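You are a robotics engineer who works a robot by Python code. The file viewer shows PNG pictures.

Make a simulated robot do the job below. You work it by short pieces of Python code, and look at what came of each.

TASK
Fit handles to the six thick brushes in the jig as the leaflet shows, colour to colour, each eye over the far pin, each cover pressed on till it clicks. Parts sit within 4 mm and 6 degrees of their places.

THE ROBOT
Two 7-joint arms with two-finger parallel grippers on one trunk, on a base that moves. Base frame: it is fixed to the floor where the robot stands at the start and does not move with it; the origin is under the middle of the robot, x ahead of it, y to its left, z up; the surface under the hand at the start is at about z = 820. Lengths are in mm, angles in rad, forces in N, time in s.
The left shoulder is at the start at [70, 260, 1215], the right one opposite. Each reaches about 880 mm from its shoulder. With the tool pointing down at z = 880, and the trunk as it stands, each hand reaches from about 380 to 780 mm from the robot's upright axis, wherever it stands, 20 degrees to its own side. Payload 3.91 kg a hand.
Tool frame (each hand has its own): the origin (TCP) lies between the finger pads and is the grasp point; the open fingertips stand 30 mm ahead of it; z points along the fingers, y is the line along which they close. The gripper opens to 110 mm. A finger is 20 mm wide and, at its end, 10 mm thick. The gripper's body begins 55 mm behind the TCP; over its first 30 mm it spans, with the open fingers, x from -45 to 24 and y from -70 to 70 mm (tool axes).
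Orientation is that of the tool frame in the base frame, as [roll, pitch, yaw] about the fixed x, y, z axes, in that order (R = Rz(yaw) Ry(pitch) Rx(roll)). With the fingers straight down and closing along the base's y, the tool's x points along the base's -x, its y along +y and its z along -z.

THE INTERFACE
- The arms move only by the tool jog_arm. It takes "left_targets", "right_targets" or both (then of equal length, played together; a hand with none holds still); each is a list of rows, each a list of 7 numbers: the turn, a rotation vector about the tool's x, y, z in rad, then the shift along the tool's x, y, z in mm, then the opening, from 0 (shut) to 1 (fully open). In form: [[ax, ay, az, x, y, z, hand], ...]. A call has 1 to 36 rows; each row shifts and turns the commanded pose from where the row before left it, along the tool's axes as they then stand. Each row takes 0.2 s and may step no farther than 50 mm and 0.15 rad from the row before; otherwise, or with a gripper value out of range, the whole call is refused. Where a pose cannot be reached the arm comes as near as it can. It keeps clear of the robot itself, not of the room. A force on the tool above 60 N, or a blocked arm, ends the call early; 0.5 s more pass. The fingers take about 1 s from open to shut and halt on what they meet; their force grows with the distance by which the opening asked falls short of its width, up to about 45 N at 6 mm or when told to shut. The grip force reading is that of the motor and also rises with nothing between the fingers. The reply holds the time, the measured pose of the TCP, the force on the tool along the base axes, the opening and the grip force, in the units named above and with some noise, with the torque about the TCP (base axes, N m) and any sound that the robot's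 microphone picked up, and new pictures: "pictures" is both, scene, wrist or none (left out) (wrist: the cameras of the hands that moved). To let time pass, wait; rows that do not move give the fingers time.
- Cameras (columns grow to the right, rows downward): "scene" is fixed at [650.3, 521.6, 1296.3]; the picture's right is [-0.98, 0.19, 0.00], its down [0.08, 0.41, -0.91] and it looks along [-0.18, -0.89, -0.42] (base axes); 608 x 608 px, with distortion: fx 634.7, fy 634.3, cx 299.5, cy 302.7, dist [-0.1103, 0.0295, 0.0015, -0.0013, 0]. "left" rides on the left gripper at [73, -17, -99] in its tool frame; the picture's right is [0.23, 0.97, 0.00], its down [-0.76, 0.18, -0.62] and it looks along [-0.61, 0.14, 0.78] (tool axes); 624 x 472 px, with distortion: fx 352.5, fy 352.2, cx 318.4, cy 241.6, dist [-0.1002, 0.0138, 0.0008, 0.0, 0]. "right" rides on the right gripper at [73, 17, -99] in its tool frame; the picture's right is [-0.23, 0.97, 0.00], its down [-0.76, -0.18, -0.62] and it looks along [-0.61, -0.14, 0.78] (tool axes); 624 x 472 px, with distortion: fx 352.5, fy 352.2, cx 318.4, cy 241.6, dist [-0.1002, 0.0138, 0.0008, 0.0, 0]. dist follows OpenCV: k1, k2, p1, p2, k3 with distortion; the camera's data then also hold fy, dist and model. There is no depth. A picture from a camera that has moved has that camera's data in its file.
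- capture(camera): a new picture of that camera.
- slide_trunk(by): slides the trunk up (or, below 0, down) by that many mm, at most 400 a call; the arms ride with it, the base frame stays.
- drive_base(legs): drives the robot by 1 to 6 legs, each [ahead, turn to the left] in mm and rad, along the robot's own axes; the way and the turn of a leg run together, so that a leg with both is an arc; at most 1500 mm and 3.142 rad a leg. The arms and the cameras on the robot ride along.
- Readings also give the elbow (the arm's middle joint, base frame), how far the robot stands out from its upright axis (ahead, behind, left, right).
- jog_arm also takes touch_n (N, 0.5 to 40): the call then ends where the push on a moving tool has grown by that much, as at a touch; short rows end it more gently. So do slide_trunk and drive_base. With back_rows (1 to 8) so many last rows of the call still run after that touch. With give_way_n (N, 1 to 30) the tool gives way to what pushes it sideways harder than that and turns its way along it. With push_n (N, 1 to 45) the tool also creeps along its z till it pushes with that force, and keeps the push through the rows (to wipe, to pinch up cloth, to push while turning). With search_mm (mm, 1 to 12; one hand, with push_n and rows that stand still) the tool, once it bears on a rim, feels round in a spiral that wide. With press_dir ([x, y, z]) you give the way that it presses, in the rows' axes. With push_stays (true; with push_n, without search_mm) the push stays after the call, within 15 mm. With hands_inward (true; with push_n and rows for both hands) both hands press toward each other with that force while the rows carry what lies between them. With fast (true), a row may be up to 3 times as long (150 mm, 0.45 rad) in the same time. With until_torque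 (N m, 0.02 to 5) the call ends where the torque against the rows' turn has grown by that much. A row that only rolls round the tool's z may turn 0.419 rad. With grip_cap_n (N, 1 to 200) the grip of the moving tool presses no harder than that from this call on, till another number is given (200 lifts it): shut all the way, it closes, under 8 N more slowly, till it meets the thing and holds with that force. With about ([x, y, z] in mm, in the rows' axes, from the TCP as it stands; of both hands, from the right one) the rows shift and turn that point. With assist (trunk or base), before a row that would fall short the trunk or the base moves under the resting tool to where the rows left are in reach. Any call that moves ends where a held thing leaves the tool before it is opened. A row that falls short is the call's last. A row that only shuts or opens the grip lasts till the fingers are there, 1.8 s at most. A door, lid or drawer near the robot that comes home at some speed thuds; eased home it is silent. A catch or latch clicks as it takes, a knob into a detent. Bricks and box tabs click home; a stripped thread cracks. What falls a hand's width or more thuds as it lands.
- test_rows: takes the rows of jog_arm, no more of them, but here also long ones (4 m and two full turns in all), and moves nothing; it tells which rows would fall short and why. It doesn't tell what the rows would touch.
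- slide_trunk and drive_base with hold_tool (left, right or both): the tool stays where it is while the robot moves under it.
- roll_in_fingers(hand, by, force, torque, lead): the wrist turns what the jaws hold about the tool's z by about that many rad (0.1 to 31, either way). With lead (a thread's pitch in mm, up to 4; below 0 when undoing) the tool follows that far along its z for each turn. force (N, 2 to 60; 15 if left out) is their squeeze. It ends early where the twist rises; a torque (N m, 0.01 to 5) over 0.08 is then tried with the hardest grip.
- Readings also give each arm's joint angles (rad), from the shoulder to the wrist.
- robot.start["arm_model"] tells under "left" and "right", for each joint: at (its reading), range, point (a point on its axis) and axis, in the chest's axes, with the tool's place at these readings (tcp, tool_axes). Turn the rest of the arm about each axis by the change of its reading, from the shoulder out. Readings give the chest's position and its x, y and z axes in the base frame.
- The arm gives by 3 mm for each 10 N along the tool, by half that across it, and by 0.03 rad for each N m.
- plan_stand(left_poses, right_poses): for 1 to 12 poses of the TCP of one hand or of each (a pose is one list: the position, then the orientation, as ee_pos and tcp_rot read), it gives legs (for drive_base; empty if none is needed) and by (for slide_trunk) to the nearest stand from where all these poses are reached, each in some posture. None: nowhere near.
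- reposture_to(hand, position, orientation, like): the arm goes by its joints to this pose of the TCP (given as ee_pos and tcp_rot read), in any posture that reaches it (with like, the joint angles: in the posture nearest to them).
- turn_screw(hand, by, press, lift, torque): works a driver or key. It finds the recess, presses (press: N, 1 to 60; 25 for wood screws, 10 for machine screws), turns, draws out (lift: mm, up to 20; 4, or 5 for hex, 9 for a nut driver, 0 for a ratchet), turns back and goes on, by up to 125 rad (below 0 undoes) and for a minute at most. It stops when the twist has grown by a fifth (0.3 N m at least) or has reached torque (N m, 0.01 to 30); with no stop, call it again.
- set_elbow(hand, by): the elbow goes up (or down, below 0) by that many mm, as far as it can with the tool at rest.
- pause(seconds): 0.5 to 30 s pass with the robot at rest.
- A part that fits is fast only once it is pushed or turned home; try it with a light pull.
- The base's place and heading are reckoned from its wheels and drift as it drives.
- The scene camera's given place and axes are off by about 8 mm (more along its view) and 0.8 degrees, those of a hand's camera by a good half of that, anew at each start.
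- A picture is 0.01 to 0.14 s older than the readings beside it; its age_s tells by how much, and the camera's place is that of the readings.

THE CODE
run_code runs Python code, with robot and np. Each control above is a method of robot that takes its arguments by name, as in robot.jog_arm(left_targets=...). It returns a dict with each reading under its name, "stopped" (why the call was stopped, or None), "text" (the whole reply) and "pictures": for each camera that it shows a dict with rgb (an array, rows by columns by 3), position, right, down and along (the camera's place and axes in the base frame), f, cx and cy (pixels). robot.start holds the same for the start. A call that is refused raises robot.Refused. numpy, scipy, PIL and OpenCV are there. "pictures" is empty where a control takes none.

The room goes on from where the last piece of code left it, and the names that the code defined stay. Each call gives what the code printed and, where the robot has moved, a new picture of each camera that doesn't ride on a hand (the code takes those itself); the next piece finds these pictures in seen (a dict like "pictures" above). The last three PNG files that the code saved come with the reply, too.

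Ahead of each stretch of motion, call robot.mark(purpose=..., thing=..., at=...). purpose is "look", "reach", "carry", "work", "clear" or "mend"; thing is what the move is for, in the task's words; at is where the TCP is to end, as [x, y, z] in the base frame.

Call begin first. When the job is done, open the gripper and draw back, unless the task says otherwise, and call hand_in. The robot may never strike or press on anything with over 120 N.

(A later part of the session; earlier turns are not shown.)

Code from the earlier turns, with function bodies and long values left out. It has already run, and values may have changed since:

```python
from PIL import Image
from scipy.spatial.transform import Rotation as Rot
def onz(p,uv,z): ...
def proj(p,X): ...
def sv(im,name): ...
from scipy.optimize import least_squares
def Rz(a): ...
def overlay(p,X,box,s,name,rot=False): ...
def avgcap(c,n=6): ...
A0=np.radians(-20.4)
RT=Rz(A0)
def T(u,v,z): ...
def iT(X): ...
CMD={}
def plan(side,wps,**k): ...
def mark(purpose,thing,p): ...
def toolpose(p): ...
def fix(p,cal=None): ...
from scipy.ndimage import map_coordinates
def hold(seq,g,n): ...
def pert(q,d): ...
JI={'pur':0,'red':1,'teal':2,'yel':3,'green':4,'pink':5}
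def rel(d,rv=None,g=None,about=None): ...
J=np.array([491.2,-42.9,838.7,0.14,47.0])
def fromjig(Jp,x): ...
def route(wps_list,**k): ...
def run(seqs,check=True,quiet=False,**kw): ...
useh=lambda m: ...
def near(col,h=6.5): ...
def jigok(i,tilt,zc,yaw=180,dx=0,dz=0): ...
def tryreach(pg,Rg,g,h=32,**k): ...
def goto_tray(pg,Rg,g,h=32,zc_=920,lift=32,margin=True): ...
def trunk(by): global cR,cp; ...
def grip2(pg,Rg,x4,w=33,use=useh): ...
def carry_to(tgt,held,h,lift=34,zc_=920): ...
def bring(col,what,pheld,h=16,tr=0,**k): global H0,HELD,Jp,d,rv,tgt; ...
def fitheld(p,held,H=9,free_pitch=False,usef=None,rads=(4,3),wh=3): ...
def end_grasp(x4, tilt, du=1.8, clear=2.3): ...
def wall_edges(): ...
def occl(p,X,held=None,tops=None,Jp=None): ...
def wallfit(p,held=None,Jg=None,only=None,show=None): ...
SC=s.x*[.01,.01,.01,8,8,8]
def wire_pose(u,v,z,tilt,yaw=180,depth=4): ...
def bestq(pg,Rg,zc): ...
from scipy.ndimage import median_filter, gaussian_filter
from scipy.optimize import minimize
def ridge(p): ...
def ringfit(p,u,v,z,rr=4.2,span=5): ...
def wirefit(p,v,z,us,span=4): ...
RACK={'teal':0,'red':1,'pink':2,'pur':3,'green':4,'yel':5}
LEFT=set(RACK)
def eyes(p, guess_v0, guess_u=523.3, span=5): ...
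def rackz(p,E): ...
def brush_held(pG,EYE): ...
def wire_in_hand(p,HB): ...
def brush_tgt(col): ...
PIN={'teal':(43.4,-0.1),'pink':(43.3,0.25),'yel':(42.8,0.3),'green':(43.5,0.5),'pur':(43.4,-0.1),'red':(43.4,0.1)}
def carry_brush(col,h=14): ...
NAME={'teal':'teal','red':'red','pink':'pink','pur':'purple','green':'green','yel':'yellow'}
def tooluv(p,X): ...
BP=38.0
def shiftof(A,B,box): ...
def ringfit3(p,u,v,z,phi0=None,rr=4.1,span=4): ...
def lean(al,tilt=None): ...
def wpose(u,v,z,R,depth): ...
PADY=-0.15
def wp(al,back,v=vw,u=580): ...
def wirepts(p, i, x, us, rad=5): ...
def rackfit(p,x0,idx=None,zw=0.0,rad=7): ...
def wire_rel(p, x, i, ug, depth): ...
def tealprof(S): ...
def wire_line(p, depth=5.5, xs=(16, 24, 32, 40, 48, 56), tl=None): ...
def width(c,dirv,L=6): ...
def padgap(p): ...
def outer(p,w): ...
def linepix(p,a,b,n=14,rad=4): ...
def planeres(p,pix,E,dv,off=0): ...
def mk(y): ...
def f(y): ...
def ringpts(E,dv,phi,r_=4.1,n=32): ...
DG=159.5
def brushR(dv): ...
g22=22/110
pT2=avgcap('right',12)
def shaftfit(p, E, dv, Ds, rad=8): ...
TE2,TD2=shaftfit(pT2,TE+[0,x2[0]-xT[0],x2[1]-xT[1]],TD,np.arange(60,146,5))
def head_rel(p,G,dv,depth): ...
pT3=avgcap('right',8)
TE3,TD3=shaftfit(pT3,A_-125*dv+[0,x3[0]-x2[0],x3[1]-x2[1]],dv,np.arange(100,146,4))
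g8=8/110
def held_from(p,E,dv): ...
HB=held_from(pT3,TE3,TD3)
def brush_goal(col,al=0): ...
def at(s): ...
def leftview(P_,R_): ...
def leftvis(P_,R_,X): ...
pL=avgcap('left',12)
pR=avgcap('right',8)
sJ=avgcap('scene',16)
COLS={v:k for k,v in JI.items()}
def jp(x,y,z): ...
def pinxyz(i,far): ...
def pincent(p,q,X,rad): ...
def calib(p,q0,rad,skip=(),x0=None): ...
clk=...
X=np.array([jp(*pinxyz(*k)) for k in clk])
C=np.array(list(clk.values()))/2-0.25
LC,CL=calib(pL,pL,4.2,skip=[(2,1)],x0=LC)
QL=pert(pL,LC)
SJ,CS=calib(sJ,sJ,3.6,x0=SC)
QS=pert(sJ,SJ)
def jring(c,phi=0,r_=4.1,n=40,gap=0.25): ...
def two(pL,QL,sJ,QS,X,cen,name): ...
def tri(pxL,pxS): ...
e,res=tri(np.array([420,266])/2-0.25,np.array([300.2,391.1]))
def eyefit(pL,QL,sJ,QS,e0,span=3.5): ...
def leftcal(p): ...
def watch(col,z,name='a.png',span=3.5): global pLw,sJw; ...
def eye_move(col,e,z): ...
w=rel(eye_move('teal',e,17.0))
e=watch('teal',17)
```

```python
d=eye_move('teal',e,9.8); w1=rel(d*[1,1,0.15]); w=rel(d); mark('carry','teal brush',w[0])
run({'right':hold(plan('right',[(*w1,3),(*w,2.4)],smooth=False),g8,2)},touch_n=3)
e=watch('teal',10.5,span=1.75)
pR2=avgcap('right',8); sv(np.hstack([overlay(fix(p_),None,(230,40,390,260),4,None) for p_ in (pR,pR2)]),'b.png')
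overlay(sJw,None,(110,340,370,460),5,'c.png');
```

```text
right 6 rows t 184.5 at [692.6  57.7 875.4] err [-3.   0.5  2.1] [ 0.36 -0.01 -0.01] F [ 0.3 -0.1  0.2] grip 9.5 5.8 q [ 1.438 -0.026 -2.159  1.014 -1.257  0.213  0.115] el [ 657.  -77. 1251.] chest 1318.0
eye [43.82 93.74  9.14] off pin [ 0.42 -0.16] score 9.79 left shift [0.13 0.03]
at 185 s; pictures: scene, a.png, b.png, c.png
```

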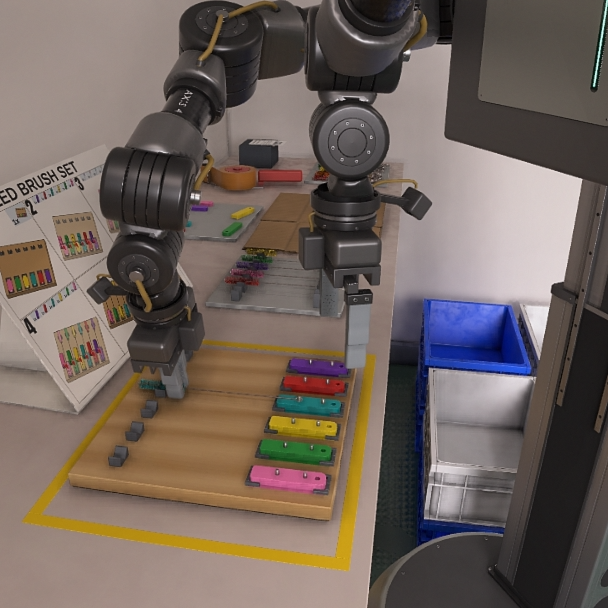

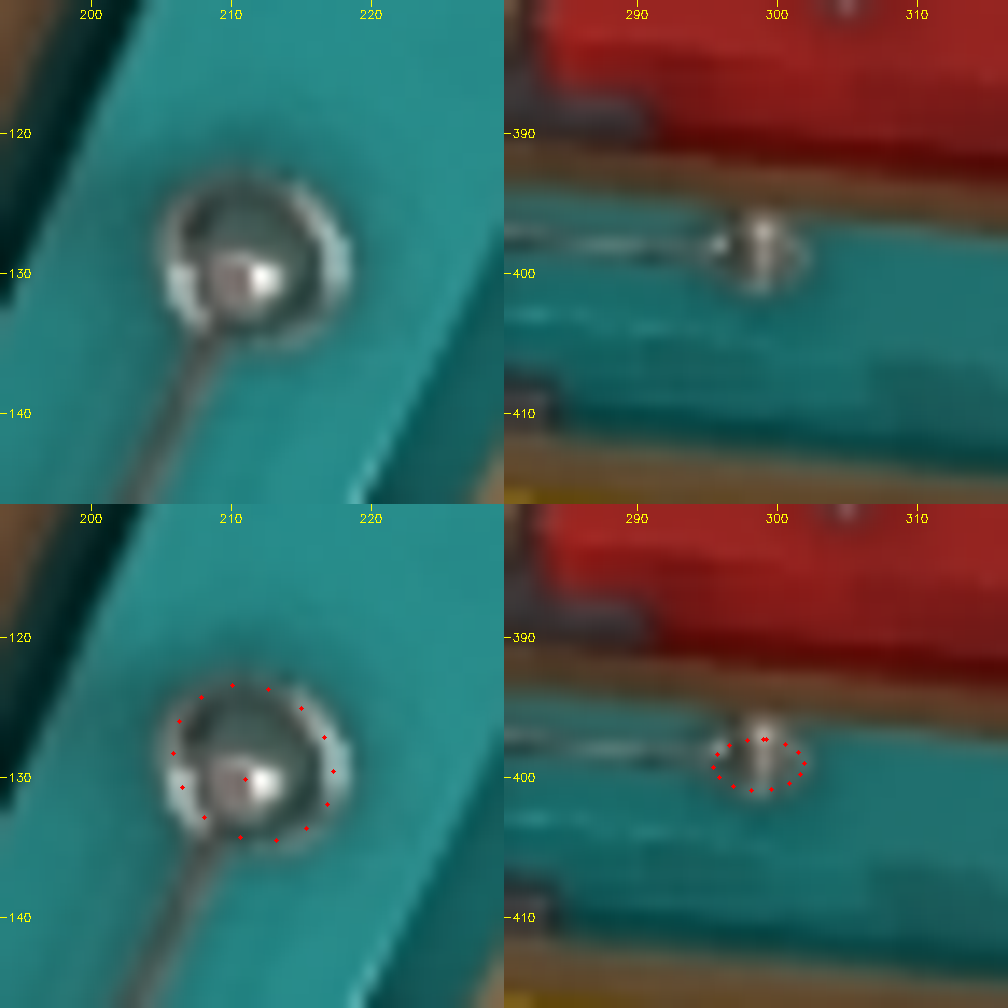

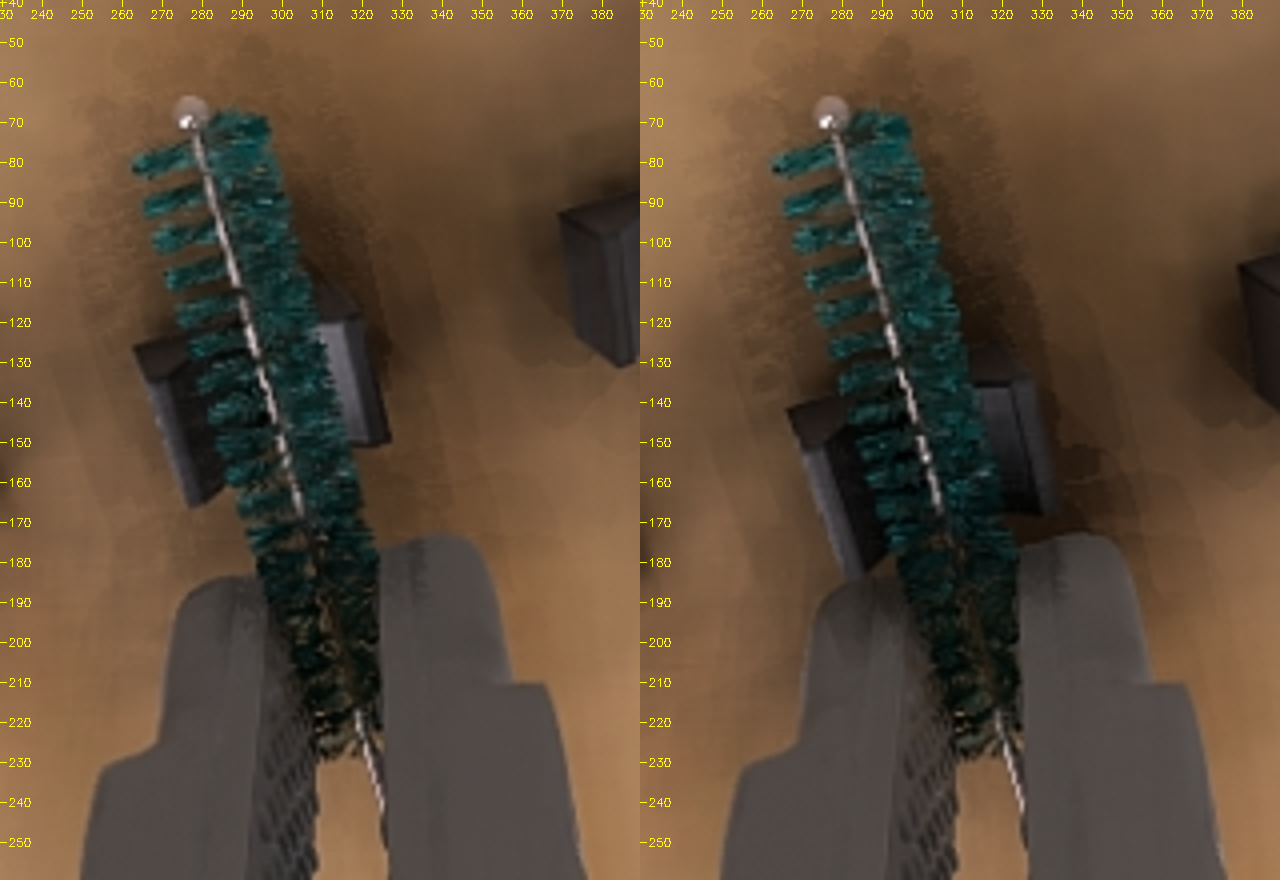

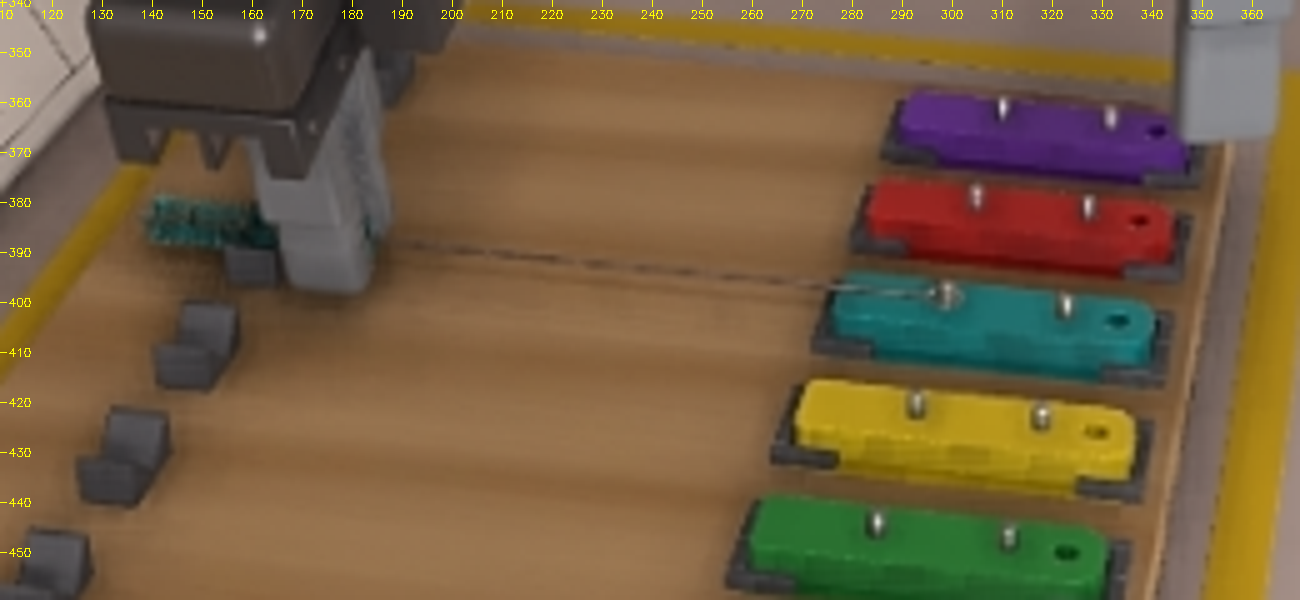

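```python
XR=np.array([-276.0,845.6,-0.65]); DEP=4.5
def rack_axis(x,i,u0=523.4):
    h=np.radians(x[2]); u=u0-0.43*i; return np.array([u,x[0]-BP*i+h*(u-580),x[1]]),np.array([np.cos(h),np.sin(h),0])
def to_rack(col,prev):
    pc,Rc,gc=CMD['right']; E,dv=rack_axis(XR,RACK[col]); Rg=brushR(dv); ph=T(*(E+DG*dv))-Rg@np.array([0,PADY,30-DEP])+[0,0,15]; a_=iT(pc); b_=iT(ph)
    p1=pc-22*Rc[:,2]; mark('clear',NAME[prev]+' brush',p1)
    def at(s): return Rc@Rot.from_rotvec(s*Rot.from_matrix(Rc.T@Rg).as_rotvec()).as_matrix()
    run({'right':[(pc,Rc,gc),(pc,Rc,g22)]},quiet=True)
    sq=route([[(p1,Rc,g22,11),(T(a_[0]-2,a_[1]-45,908),at(0.25),g22,35),(T(b_[0],b_[1]+32,908),Rg,g22,46),(ph+[0,0,9],Rg,g22,20),(ph,Rg,g22,9)]])
    mark('reach',NAME[col]+' brush',ph); run({'right':hold(sq,g22,3)})
def head_mid(p,E,dv):
    q=fix(p); im=p['rgb'].astype(float); sat=np.ptp(im,axis=2)/(im.max(2)+8); Ds=np.arange(135,228,0.25); a=np.cross([0,0,1],dv)
    prof=np.zeros(len(Ds))
    for s_ in np.linspace(-4,4,9):
        uu=proj(q,(E+Ds[:,None]*dv+s_*a)@RT.T); prof+=map_coordinates(sat,[uu[:,1],uu[:,0]],order=1,mode='nearest')/9
    prof=gaussian_filter(prof,2); lo=np.median(np.r_[prof[:15],prof[-15:]]); k=np.where(prof>lo+0.35*(np.percentile(prof,70)-lo))[0]; return Ds[k[0]],Ds[k[-1]]
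print('teal ref',head_mid(pT2,TE2,TD2),head_mid(pT3,TE3,TD3))
to_rack('red','teal')
e=watch('teal',10,span=1.75)
pV=avgcap('right',8); Image.fromarray(pV['rgb']).resize((1248,944),Image.BICUBIC).save('b.png')
xv=rackfit(pV,XR,zw=0.3,rad=9); E,dv=rack_axis(xv,1); print(head_mid(pV,E,dv))
```

```text
teal ref (np.float64(152.25), np.float64(227.75)) (np.float64(152.75), np.float64(227.75))
15 every row is in reach
right 18 rows t 188.8 at [ 681.1 -314.6  887.7] err [-1.4  0.7  1.6] [-0.15 -0.23  0.31] F [-0.4 -0.7 -0.3] grip 22.1 0.1 q [ 1.459  1.192 -2.169  2.108 -0.962 -0.379 -0.15 ] el [ 697. -510. 1285.] chest 1320.8
eye [44.07 93.84  7.62] off pin [ 0.67 -0.06] score 9.23 left shift [0.3  0.21]
rack [-276.138  844.3     -0.527] n 23 per wire {1: 0.01, 2: -0.07, 3: -0.01, 4: 0.01}
(np.float64(147.5), np.float64(211.0))
at 189 s; pictures: scene, a.png, b.png
```

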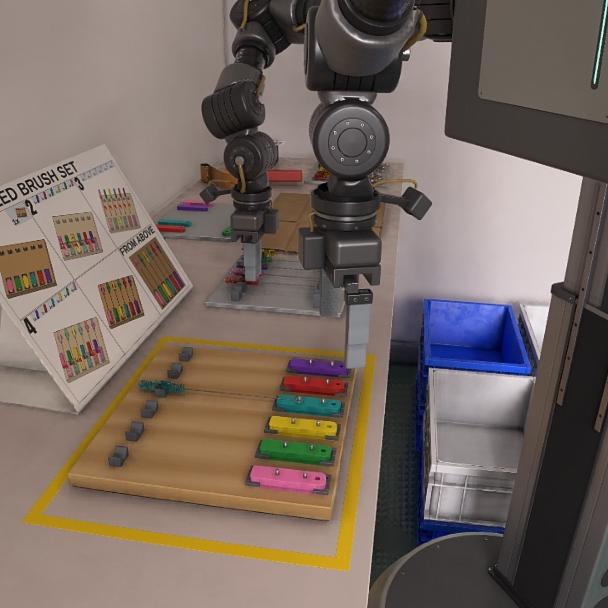

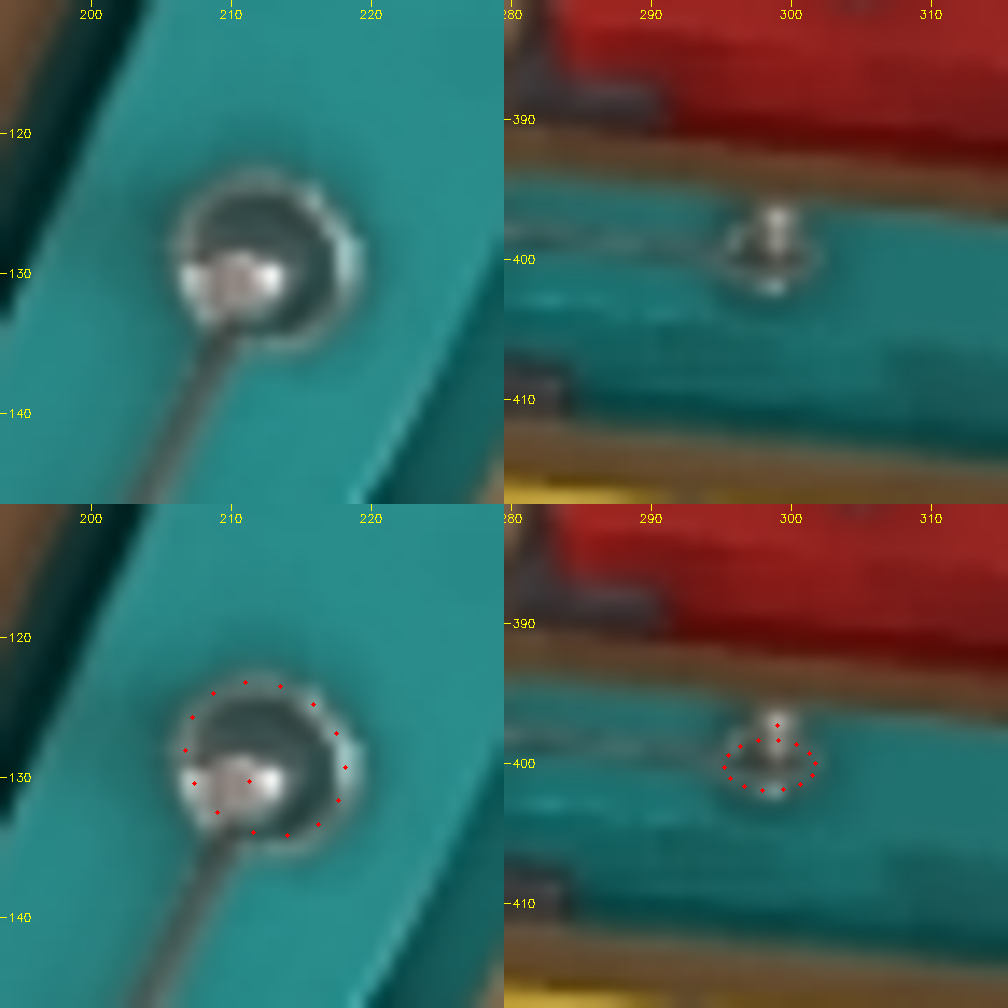

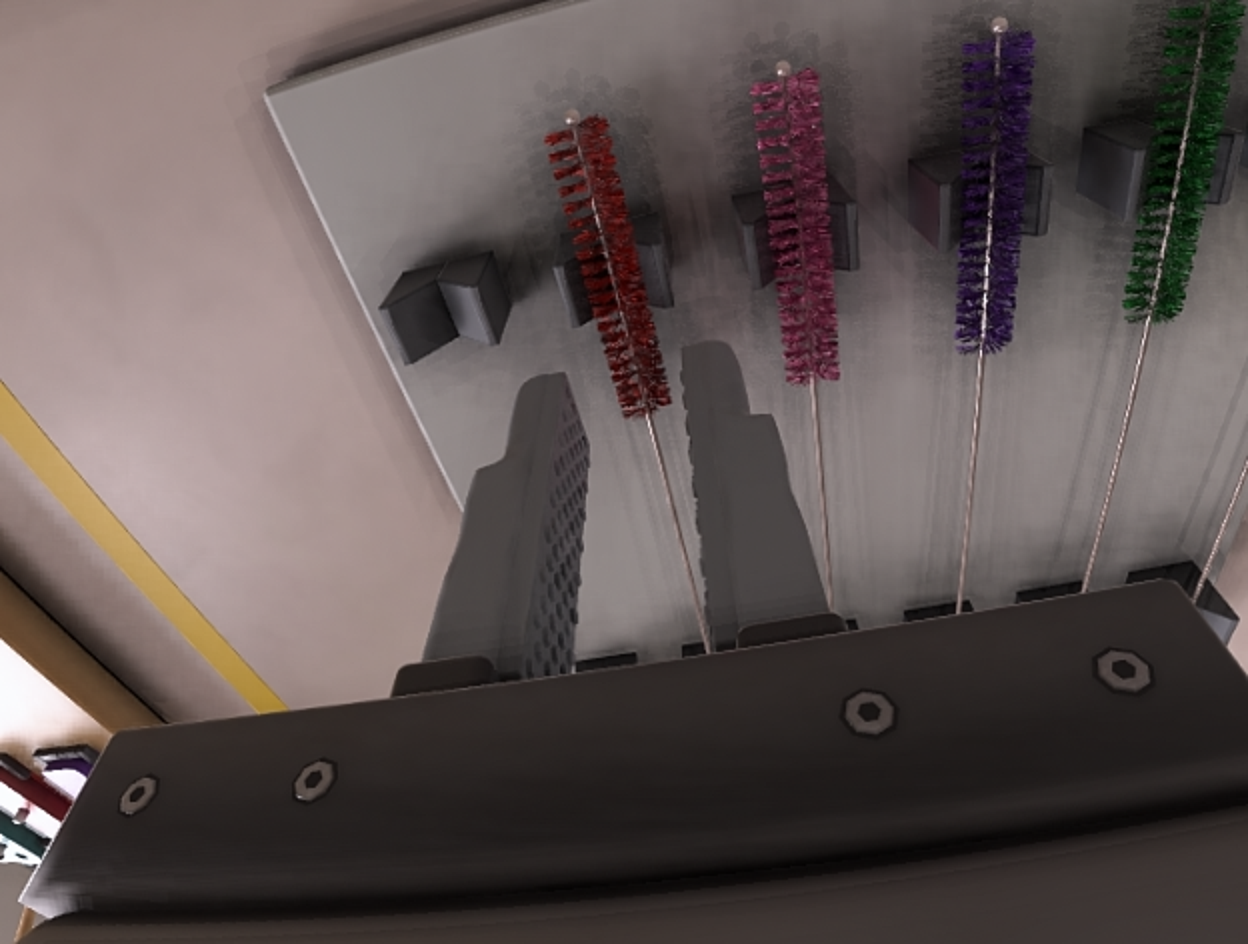

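```python
print('bead D',(iT(onz(fix(pV),[(285.8,58.3)],xv[1]))[0]-E)@dv)
ZB=2.1
def take(col,pV):
    global HB,XR,pW,pHh
    i=RACK[col]; zw=0.3 if len(LEFT)>1 else 30
    x=rackfit(pV,XR,zw=zw,rad=9); E,dv=rack_axis(x,i); a,b=head_mid(pV,E,dv); du=(a+b)/2-MID0; print('head',a,b); assert abs(b-a-63.5)<2.5 and abs(du)<5
    E=E+du*dv; d,rv=head_rel(pV,E+DG*dv,dv,DEP)
    w1=rel(d+[0,0,9],rv,g22); w2=rel(d,rv,g22); mark('reach',NAME[col]+' brush',w2[0])
    run({'right':hold(plan('right',[(*w1,7),(*w2,4.6)],smooth=False),g22,3)})
    pW=avgcap('right',6); x2=rackfit(pW,x,zw=zw,rad=6); E2,dv2=rack_axis(x2,i); a,b=head_mid(pW,E2,dv2); E2=E2+((a+b)/2-MID0)*dv2; print('head',a,b)
    d,rv=head_rel(pW,E2+DG*dv2,dv2,DEP); t,Rt=toolpose(pW); dl=Rt.T@d
    if abs(dl[1])>1.2 or abs(dl[2])>2 or abs(dl[0])>2.6: print('OFF CENTRE'); return False
    pc,Rc,gc=CMD['right']; r=run({'right':[(pc,Rc,gc),(pc,Rc,g8),(pc,Rc,g8)]})
    HB=held_from(pW,E2,dv2); pHh=avgcap('right',4); print(HB[0])
    ok=r['right_grip_force']>4 and r['right_grip_width']>8.8
    if ok: LEFT.discard(col); XR=np.array([0.5*(XR[0]+x[0]),0.5*(XR[1]+x[1]),XR[2]])
    return ok
def to_jig(col,h=10.5):
    pt,Rt=brush_goal(col); pc,Rc,gc=CMD['right']; a_=iT(pc); b_=iT(pt); pt=pt+T(1.5,-0.5,-0.7)
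    sq=route([[(pc+[0,0,7],Rc,g8,7),(pc+[0,0,24],Rc,g8,17),(T(a_[0]+2,a_[1]+40,908),Rc,g8,40),(T(b_[0],b_[1]-30,908),Rt,g8,46),(pt+[0,0,h+12],Rt,g8,18),(pt+[0,0,h],Rt,g8,7)]])
    mark('carry',NAME[col]+' brush',pt+[0,0,h]); r=run({'right':hold(sq,g8,3)}); return r
MID0=179.25+((iT(onz(fix(pV),[(285.8,58.3)],xv[1]))[0]-E)@dv-213.4)*-1; print(MID0)
if take('red',pV):
    to_jig('red'); e=watch('red',18.5)
```

```text
bead D 212.16834589636198
180.48165410363802
rack [-276.138  844.3     -0.527] n 23 per wire {1: 0.01, 2: -0.07, 3: -0.01, 4: 0.01}
head 147.5 211.0
head in tool axes [-0.43  1.16 16.31] turn 0.17
right 7 rows t 190.3 at [ 679.9 -314.5  870.4] err [-2.2  1.9  0.6] [ 0.43 -0.06  0.02] F [0.9 0.3 0.9] grip 22.1 0.1 q [ 1.408  1.185 -2.171  2.07  -0.901 -0.389 -0.187] el [ 700. -509. 1279.] chest 1320.8
rack [-276.489  844.37    -0.548] n 19 per wire {1: -0.01, 2: 0.04, 3: -0.01, 4: -0.0}
head 146.5 210.5
head in tool axes [-0.37 -0.4  -0.26] turn -0.27
right 2 rows t 191.3 at [ 680.2 -314.2  870.3] err [-1.9  2.3  0.5] [-0.09 -0.06  0.14] F [-0.4  0.7  0.5] grip 8.9 23.8 q [ 1.41   1.178 -2.171  2.066 -0.911 -0.389 -0.178] el [ 699. -506. 1278.] chest 1320.8
[-159.865   -0.15    25.227]
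15 every row is in reach
right 18 rows t 195.0 at [694.3   5.8 885.2] err [-1.5  1.7  1.7] [ 0.21 -0.28  0.04] F [ 0.2 -0.6  0. ] grip 8.9 24.1 q [ 1.435  0.354 -1.988  1.536 -1.1   -0.119  0.213] el [ 724. -199. 1259.] chest 1322.3
eye [43.72 47.69 19.27] off pin [0.32 0.59] score 11.31 left shift [-0.03  0.01]
at 195 s; pictures: scene, a.png
```

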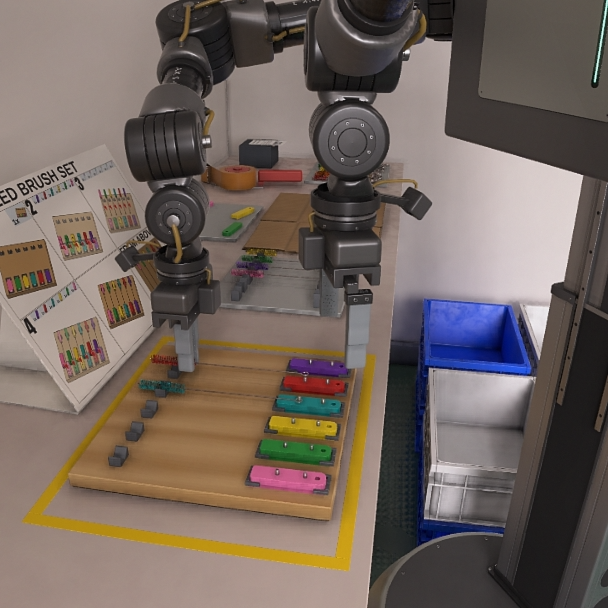

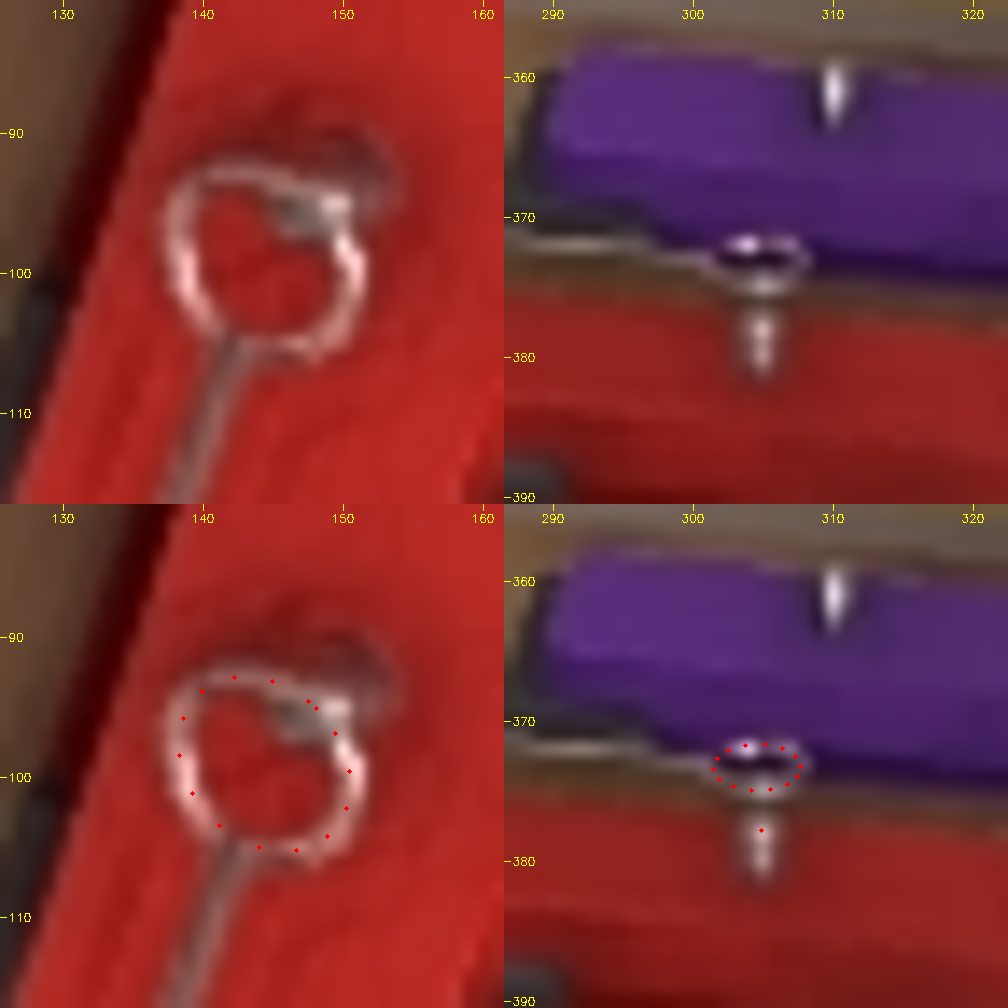

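```python
def lower(col,e):
    i=JI[col]; off=np.hypot(e[0]-PIN[col][0],e[1]-47*i-PIN[col][1])
    if off>1.3:
        w=rel(eye_move(col,e,15.2)); mark('carry',NAME[col]+' brush',w[0]); run({'right':hold(plan('right',[(*w,3)],smooth=False),g8,3)}); e=watch(col,15.2,span=1.75)
    d=eye_move(col,e,8.3); k=min(1,max(0.1,(e[2]-15)/(e[2]-8.3))); w1=rel(d*[1,1,k]); w=rel(d); mark('carry',NAME[col]+' brush',w[0])
    r=run({'right':hold(plan('right',[(*w1,4),(*w,2.4)],smooth=False),g8,2)},touch_n=3.5)
    e=watch(col,8.8,span=1.75); off=np.hypot(e[0]-PIN[col][0],e[1]-47*i-PIN[col][1]); return off<1.9 and e[2]<10.3
ok=lower('red',e); print(ok)
pR2=avgcap('right',6); overlay(fix(pR2),None,(200,40,420,260),4,'b.png');
```

```text
right 7 rows t 196.6 at [693.4   3.8 874. ] err [-2.2  0.4  1.4] [ 0.21 -0.28  0.04] F [-0.1  0.6 -0.1] grip 8.9 23.9 q [ 1.414  0.351 -1.995  1.517 -1.082 -0.129  0.199] el [ 727. -202. 1252.] chest 1322.3
eye [43.64 46.14  7.74] off pin [ 0.24 -0.96] score 10.82 left shift [ 0.16 -0.03]
True
at 197 s; pictures: scene, a.png, b.png
```

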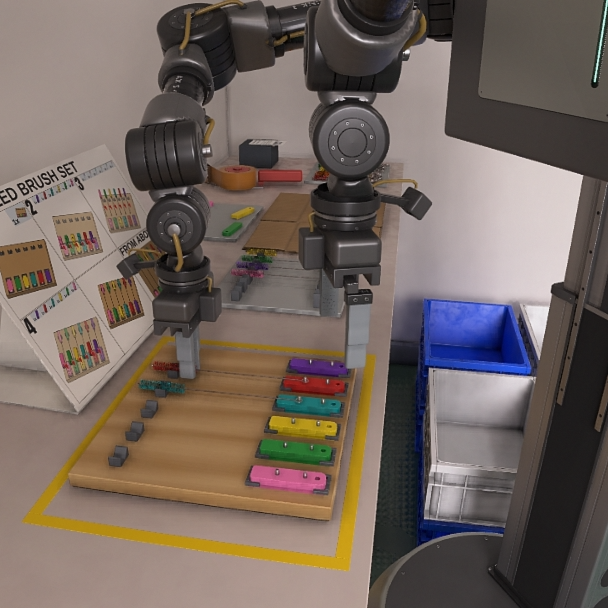

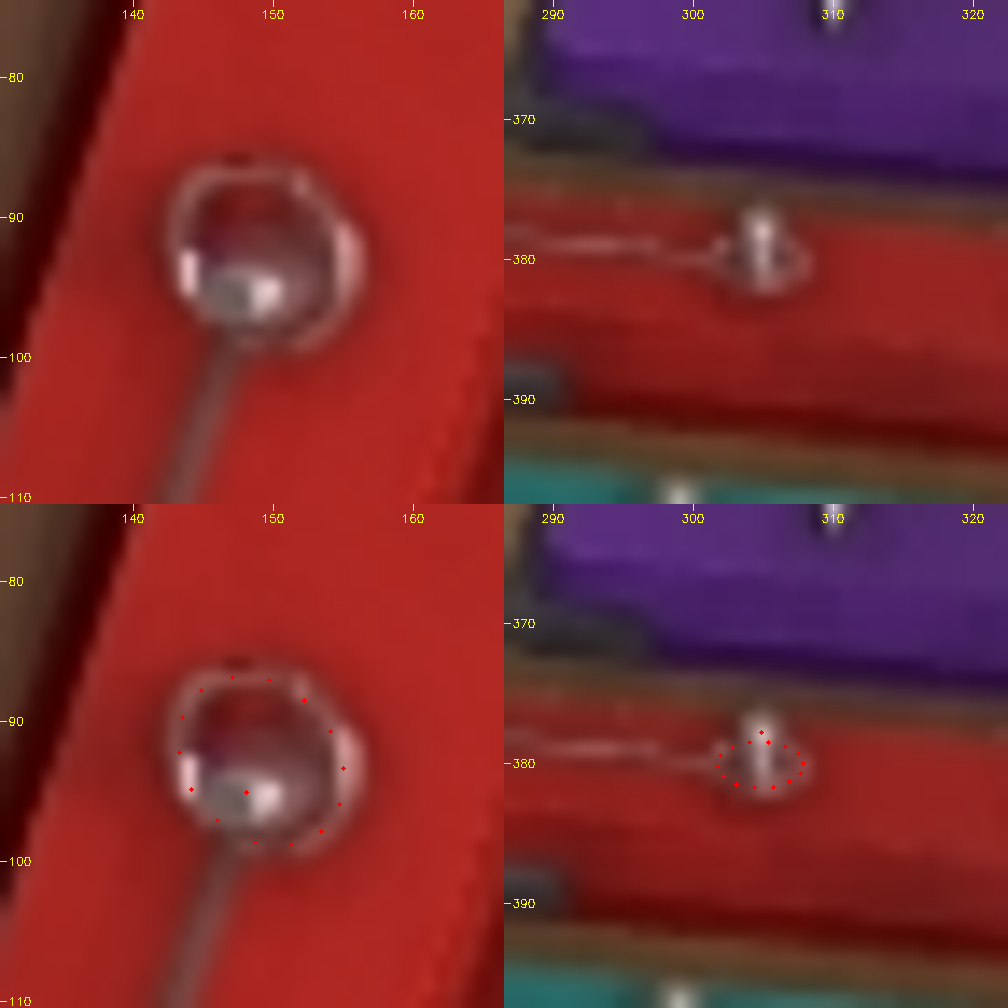

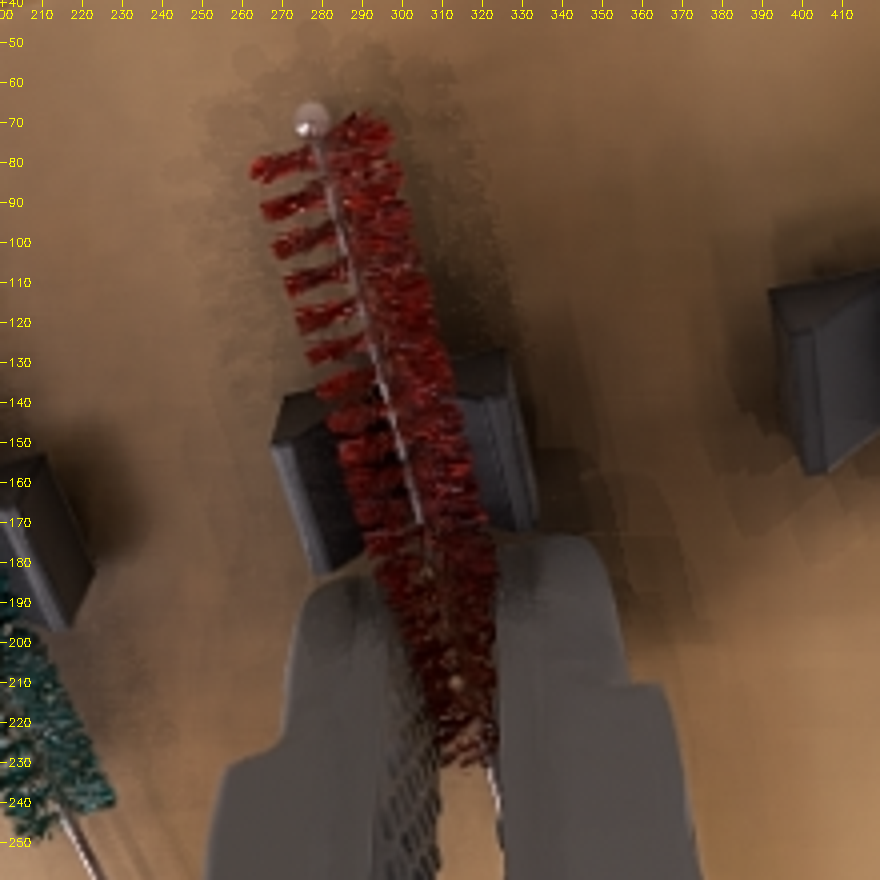

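```python
def cycle(col,prev):
    global e,pV
    to_rack(col,prev); watch(prev,7.8,'b.png',span=1.75); pV=avgcap('right',8)
    if take(col,pV):
        to_jig(col); e=watch(col,18.5); return True
    Image.fromarray(avgcap('right',4)['rgb']).resize((1248,944),Image.BICUBIC).save('c.png')
cycle('pink','red')
```

```text
15 every row is in reach
right 18 rows t 201.1 at [ 680.6 -354.1  886.2] err [-1.4 -0.7  0.7] [ 0.2  -0.35  0.42] F [-0.9  0.1  0.6] grip 21.6 0.0 q [ 1.412  1.321 -2.128  2.101 -0.942 -0.377 -0.291] el [ 671. -551. 1286.] chest 1321.7
eye [43.69 46.18  7.61] off pin [ 0.29 -0.92] score 10.91 left shift [0.51 0.08]
rack [-274.943  845.336   -0.48 ] n 22 per wire {2: -0.01, 3: 0.12, 4: -0.01, 5: -0.01}
head 148.0 211.75
head in tool axes [-1.2   0.19 15.54] turn 0.14
right 6 rows t 202.4 at [ 679.9 -354.1  872. ] err [-1.  -0.6  2.1] [ 0.2  -0.29  0.45] F [ 0.4  0.6 -0.7] grip 21.6 0.0 q [ 1.367  1.3   -2.135  2.07  -0.888 -0.391 -0.314] el [ 672. -542. 1276.] chest 1321.7
rack [-275.635  844.339   -0.534] n 20 per wire {2: -0.02, 3: 0.06, 4: -0.03, 5: 0.03}
head 146.5 210.25
head in tool axes [-0.23  0.34  0.52] turn 0.11
right 2 rows t 203.2 at [ 680.1 -354.1  871.8] err [-0.8 -0.7  1.9] [ 0.26 -0.29 -0.06] F [ 0.3  0.1 -0.1] grip 9.1 8.3 q [ 1.367  1.3   -2.135  2.068 -0.888 -0.389 -0.305] el [ 672. -542. 1276.] chest 1321.7
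[-159.723   -0.15    25.204]
20 every row is in reach
right 23 rows t 207.9 at [692.7 194.4 886.5] err [-2.3  2.2  2.2] [ 0.15 -0.05  0.09] F [ 0.8 -0.4  0.1] grip 9.1 8.2 q [ 1.356 -0.339 -2.309  0.377 -1.079  0.503 -0.044] el [ 564.   -5. 1223.] chest 1319.9
eye [ 44.28 235.63  21.51] off pin [0.98 0.38] score 6.89 left shift [-0.16  0.16]
at 208 s; pictures: scene, b.png, a.png
```

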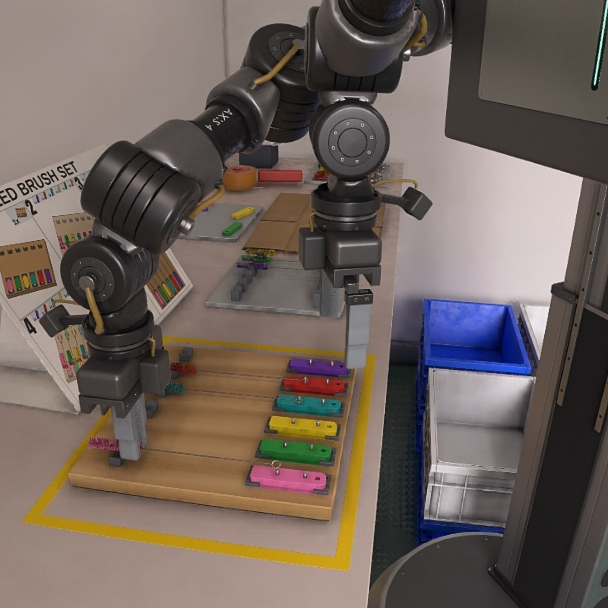

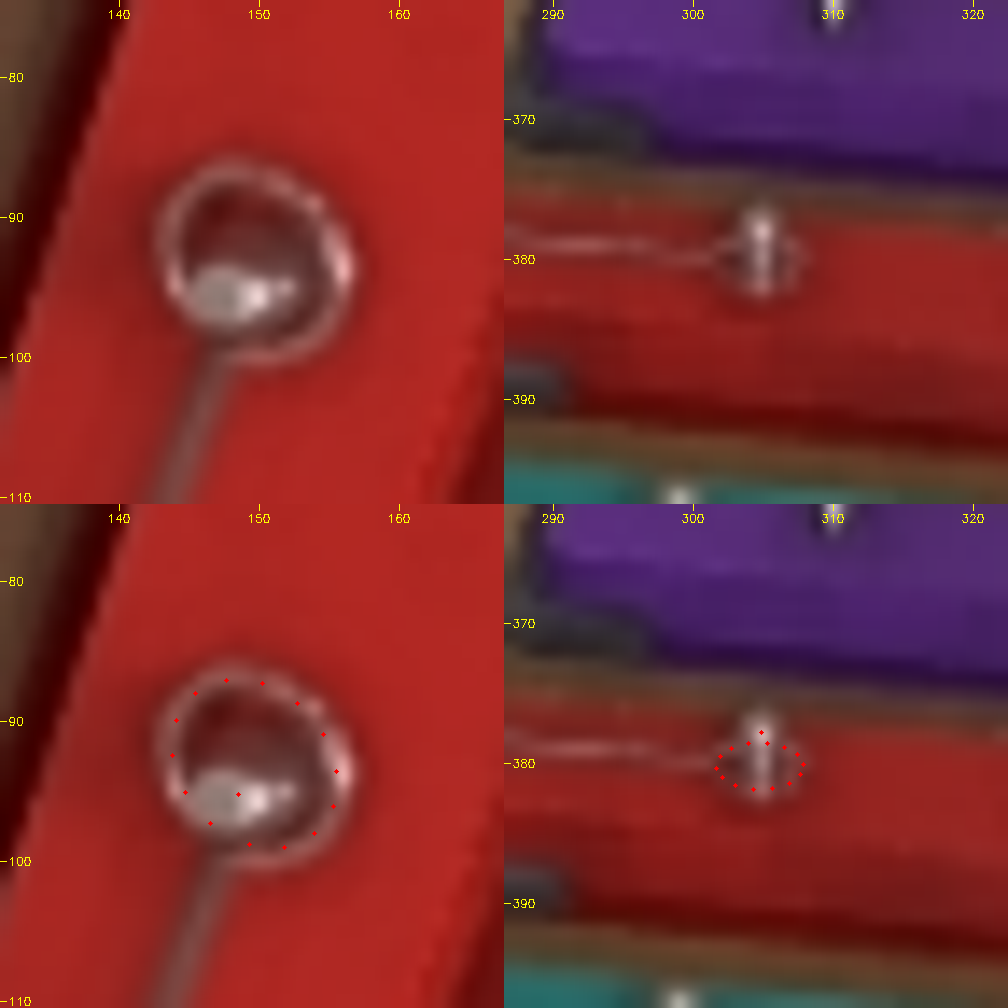

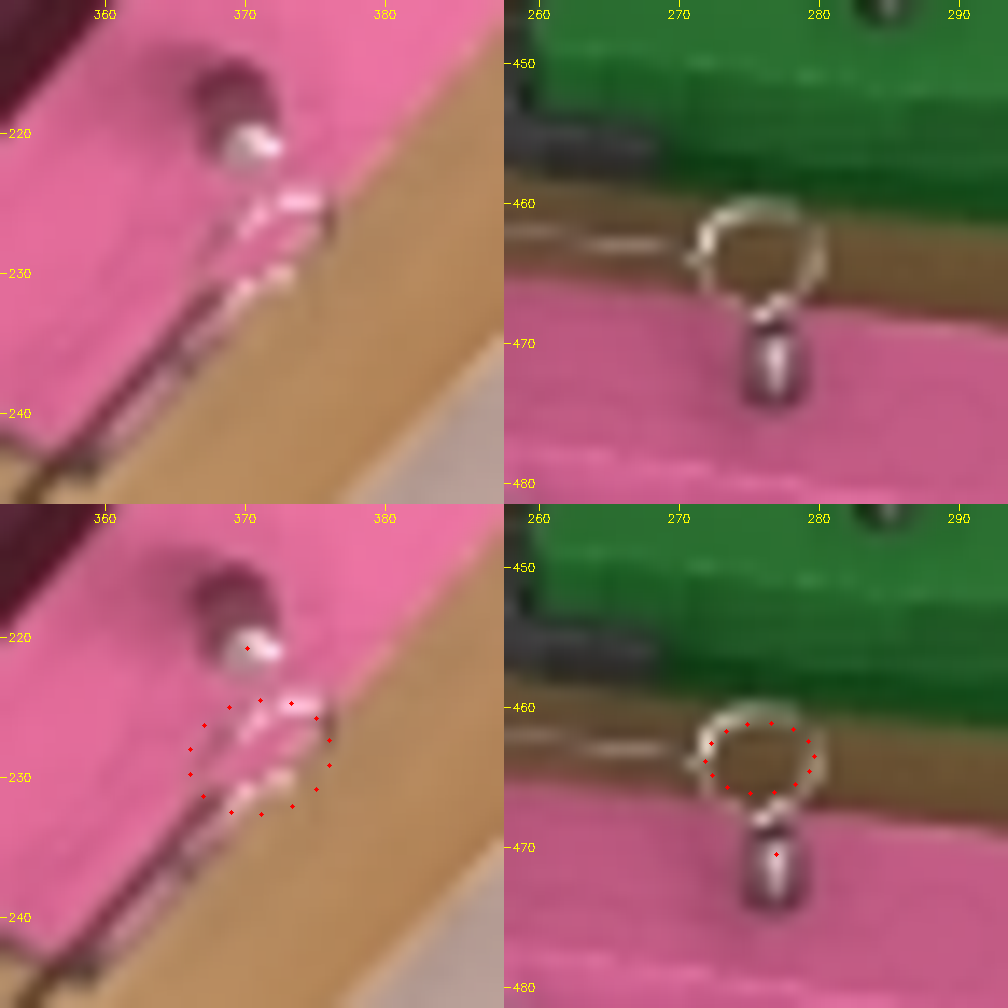

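```python
def eyefit(pL,QL,sJ,QS,e0,span=3.5,phis=(-50,-25,0,25,50)):
    global PHI
    RL_,RS_=ridge(pL),ridge(sJ); Rj=Rz(A0+np.radians(J[3])); o=jp(0,0,0)
    t=np.linspace(0.4,2*np.pi-0.4,36); sh=np.c_[np.linspace(7,26,14),np.zeros((14,2))]
    def smp(Rg_,q,P_): uu=proj(q,P_@Rj.T+o); return map_coordinates(Rg_,[uu[:,1],uu[:,0]],order=1).mean()
    def sc(yy):
        y=np.array(yy[:3]); ph=np.radians(yy[3]*15); U=np.c_[np.cos(t),np.sin(t)*np.cos(ph),np.sin(t)*np.sin(ph)]; s=0
        for Rg_,q,w,nv in ((RL_,QL,1.0,np.array([0,1,0.])),(RS_,QS,0.8,np.array([0,0,1.5]))):
            s+=w*(smp(Rg_,q,y+4.3*U)-0.5*smp(Rg_,q,y+6.3*U))
            s+=w*0.6*(smp(Rg_,q,y+sh)-0.5*smp(Rg_,q,y+sh+1.6*nv)-0.5*smp(Rg_,q,y+sh-1.6*nv))
        return s
    g=np.arange(-span,span+.01,0.875); G=[np.r_[np.array(e0)+(a,b,c),p_/15] for a in g for b in g for c in g for p_ in phis]; y=G[int(np.argmax([sc(y) for y in G]))]
    s=minimize(lambda y:-sc(y),y,method='Nelder-Mead',options=dict(xatol=0.01,fatol=1e-4,initial_simplex=y+np.r_[np.zeros((1,4)),0.4*np.eye(4)]))
    PHI=s.x[3]*15; return s.x[:3],-s.fun
def watch(col,z,name='a.png',span=3.5):
    global pLw,sJw
    pLw=avgcap('left',8); sJw=avgcap('scene',14); q,dl=leftcal(pLw); i=JI[col]; tg=np.array([PIN[col][0],47*i+PIN[col][1],z])
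    e,s=eyefit(pLw,q,sJw,QS,tg,span); print(col,'eye',e.round(2),'off pin',(e-tg)[:2].round(2),'roll',round(PHI),'score',round(s,2),'left shift',dl.round(2))
    two(pLw,q,sJw,QS,np.r_[jring(e,np.radians(PHI),4.3,n=14),[jp(*pinxyz(i,1))]],jp(*e),name); return e
e=watch('pink',21,span=2.6)
```

```text
pink eye [ 44.22 235.73  21.26] off pin [0.92 0.48] roll -28 score 9.09 left shift [-0.16  0.17]
at 208 s; pictures: a.png
```

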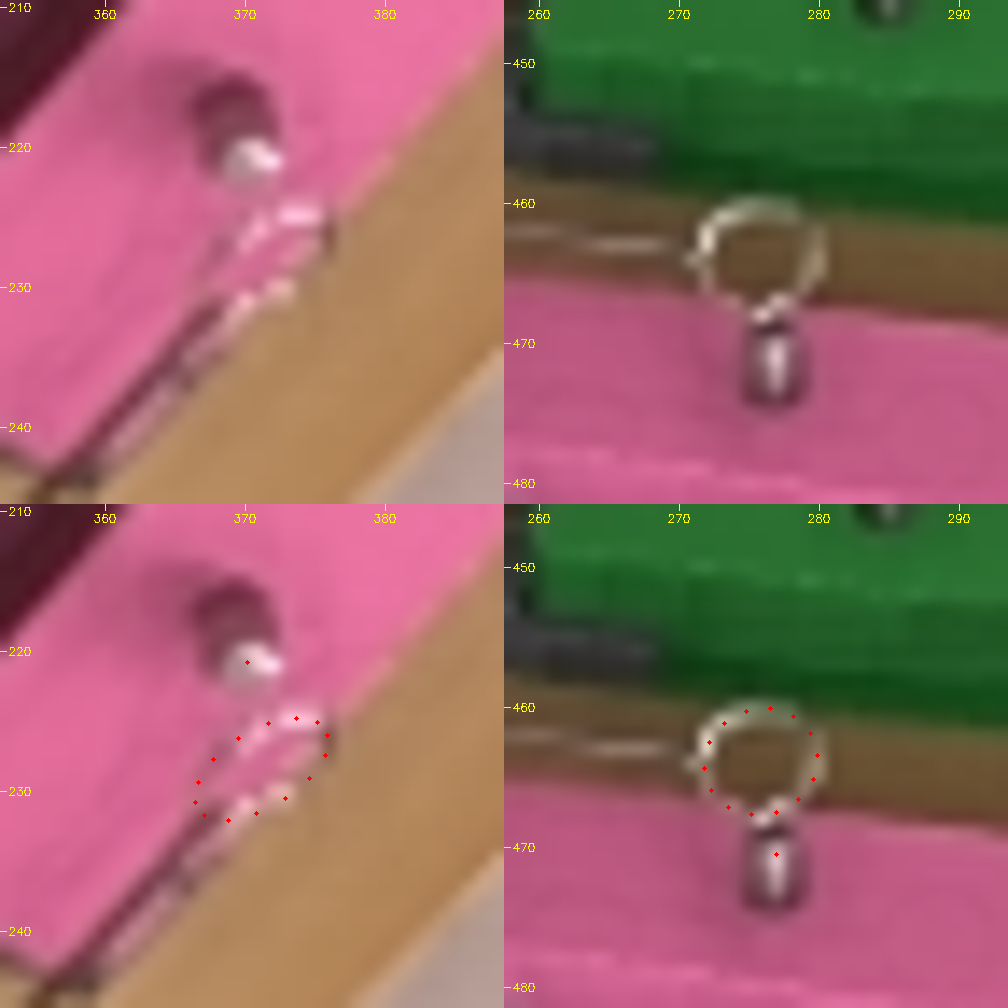

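```python
ax=Rz(A0+np.radians(J[3]))[:,0]; ab=np.array([0,PADY,HB[0][2]])
d=eye_move('pink',e,17.5); w=rel(d,ax*np.radians(22),g8,ab)
sq=plan('right',[(*rel(d*0.3,ax*np.radians(11),g8,ab),4),(*w,4)],wmax=0.07)
mark('carry','pink brush',w[0]); run({'right':hold(sq,g8,3)})
e=watch('pink',17.5)
pR2=avgcap('right',6); overlay(fix(pR2),None,(200,40,420,260),4,'b.png');
```

```text
right 10 rows t 210.0 at [691.3 183.  882.1] err [-2.9  0.7  3.4] [ 0.21 -0.47  0.26] F [0.5 1.  0.6] grip 9.1 8.2 q [ 1.319  0.154 -1.841  1.154 -0.801 -0.124 -0.003] el [ 692. -134. 1216.] chest 1319.9
pink eye [ 42.98 233.22  15.31] off pin [-0.32 -2.03] roll 68 score 7.79 left shift [-0.26  0.04]
at 210 s; pictures: scene, a.png, b.png
```

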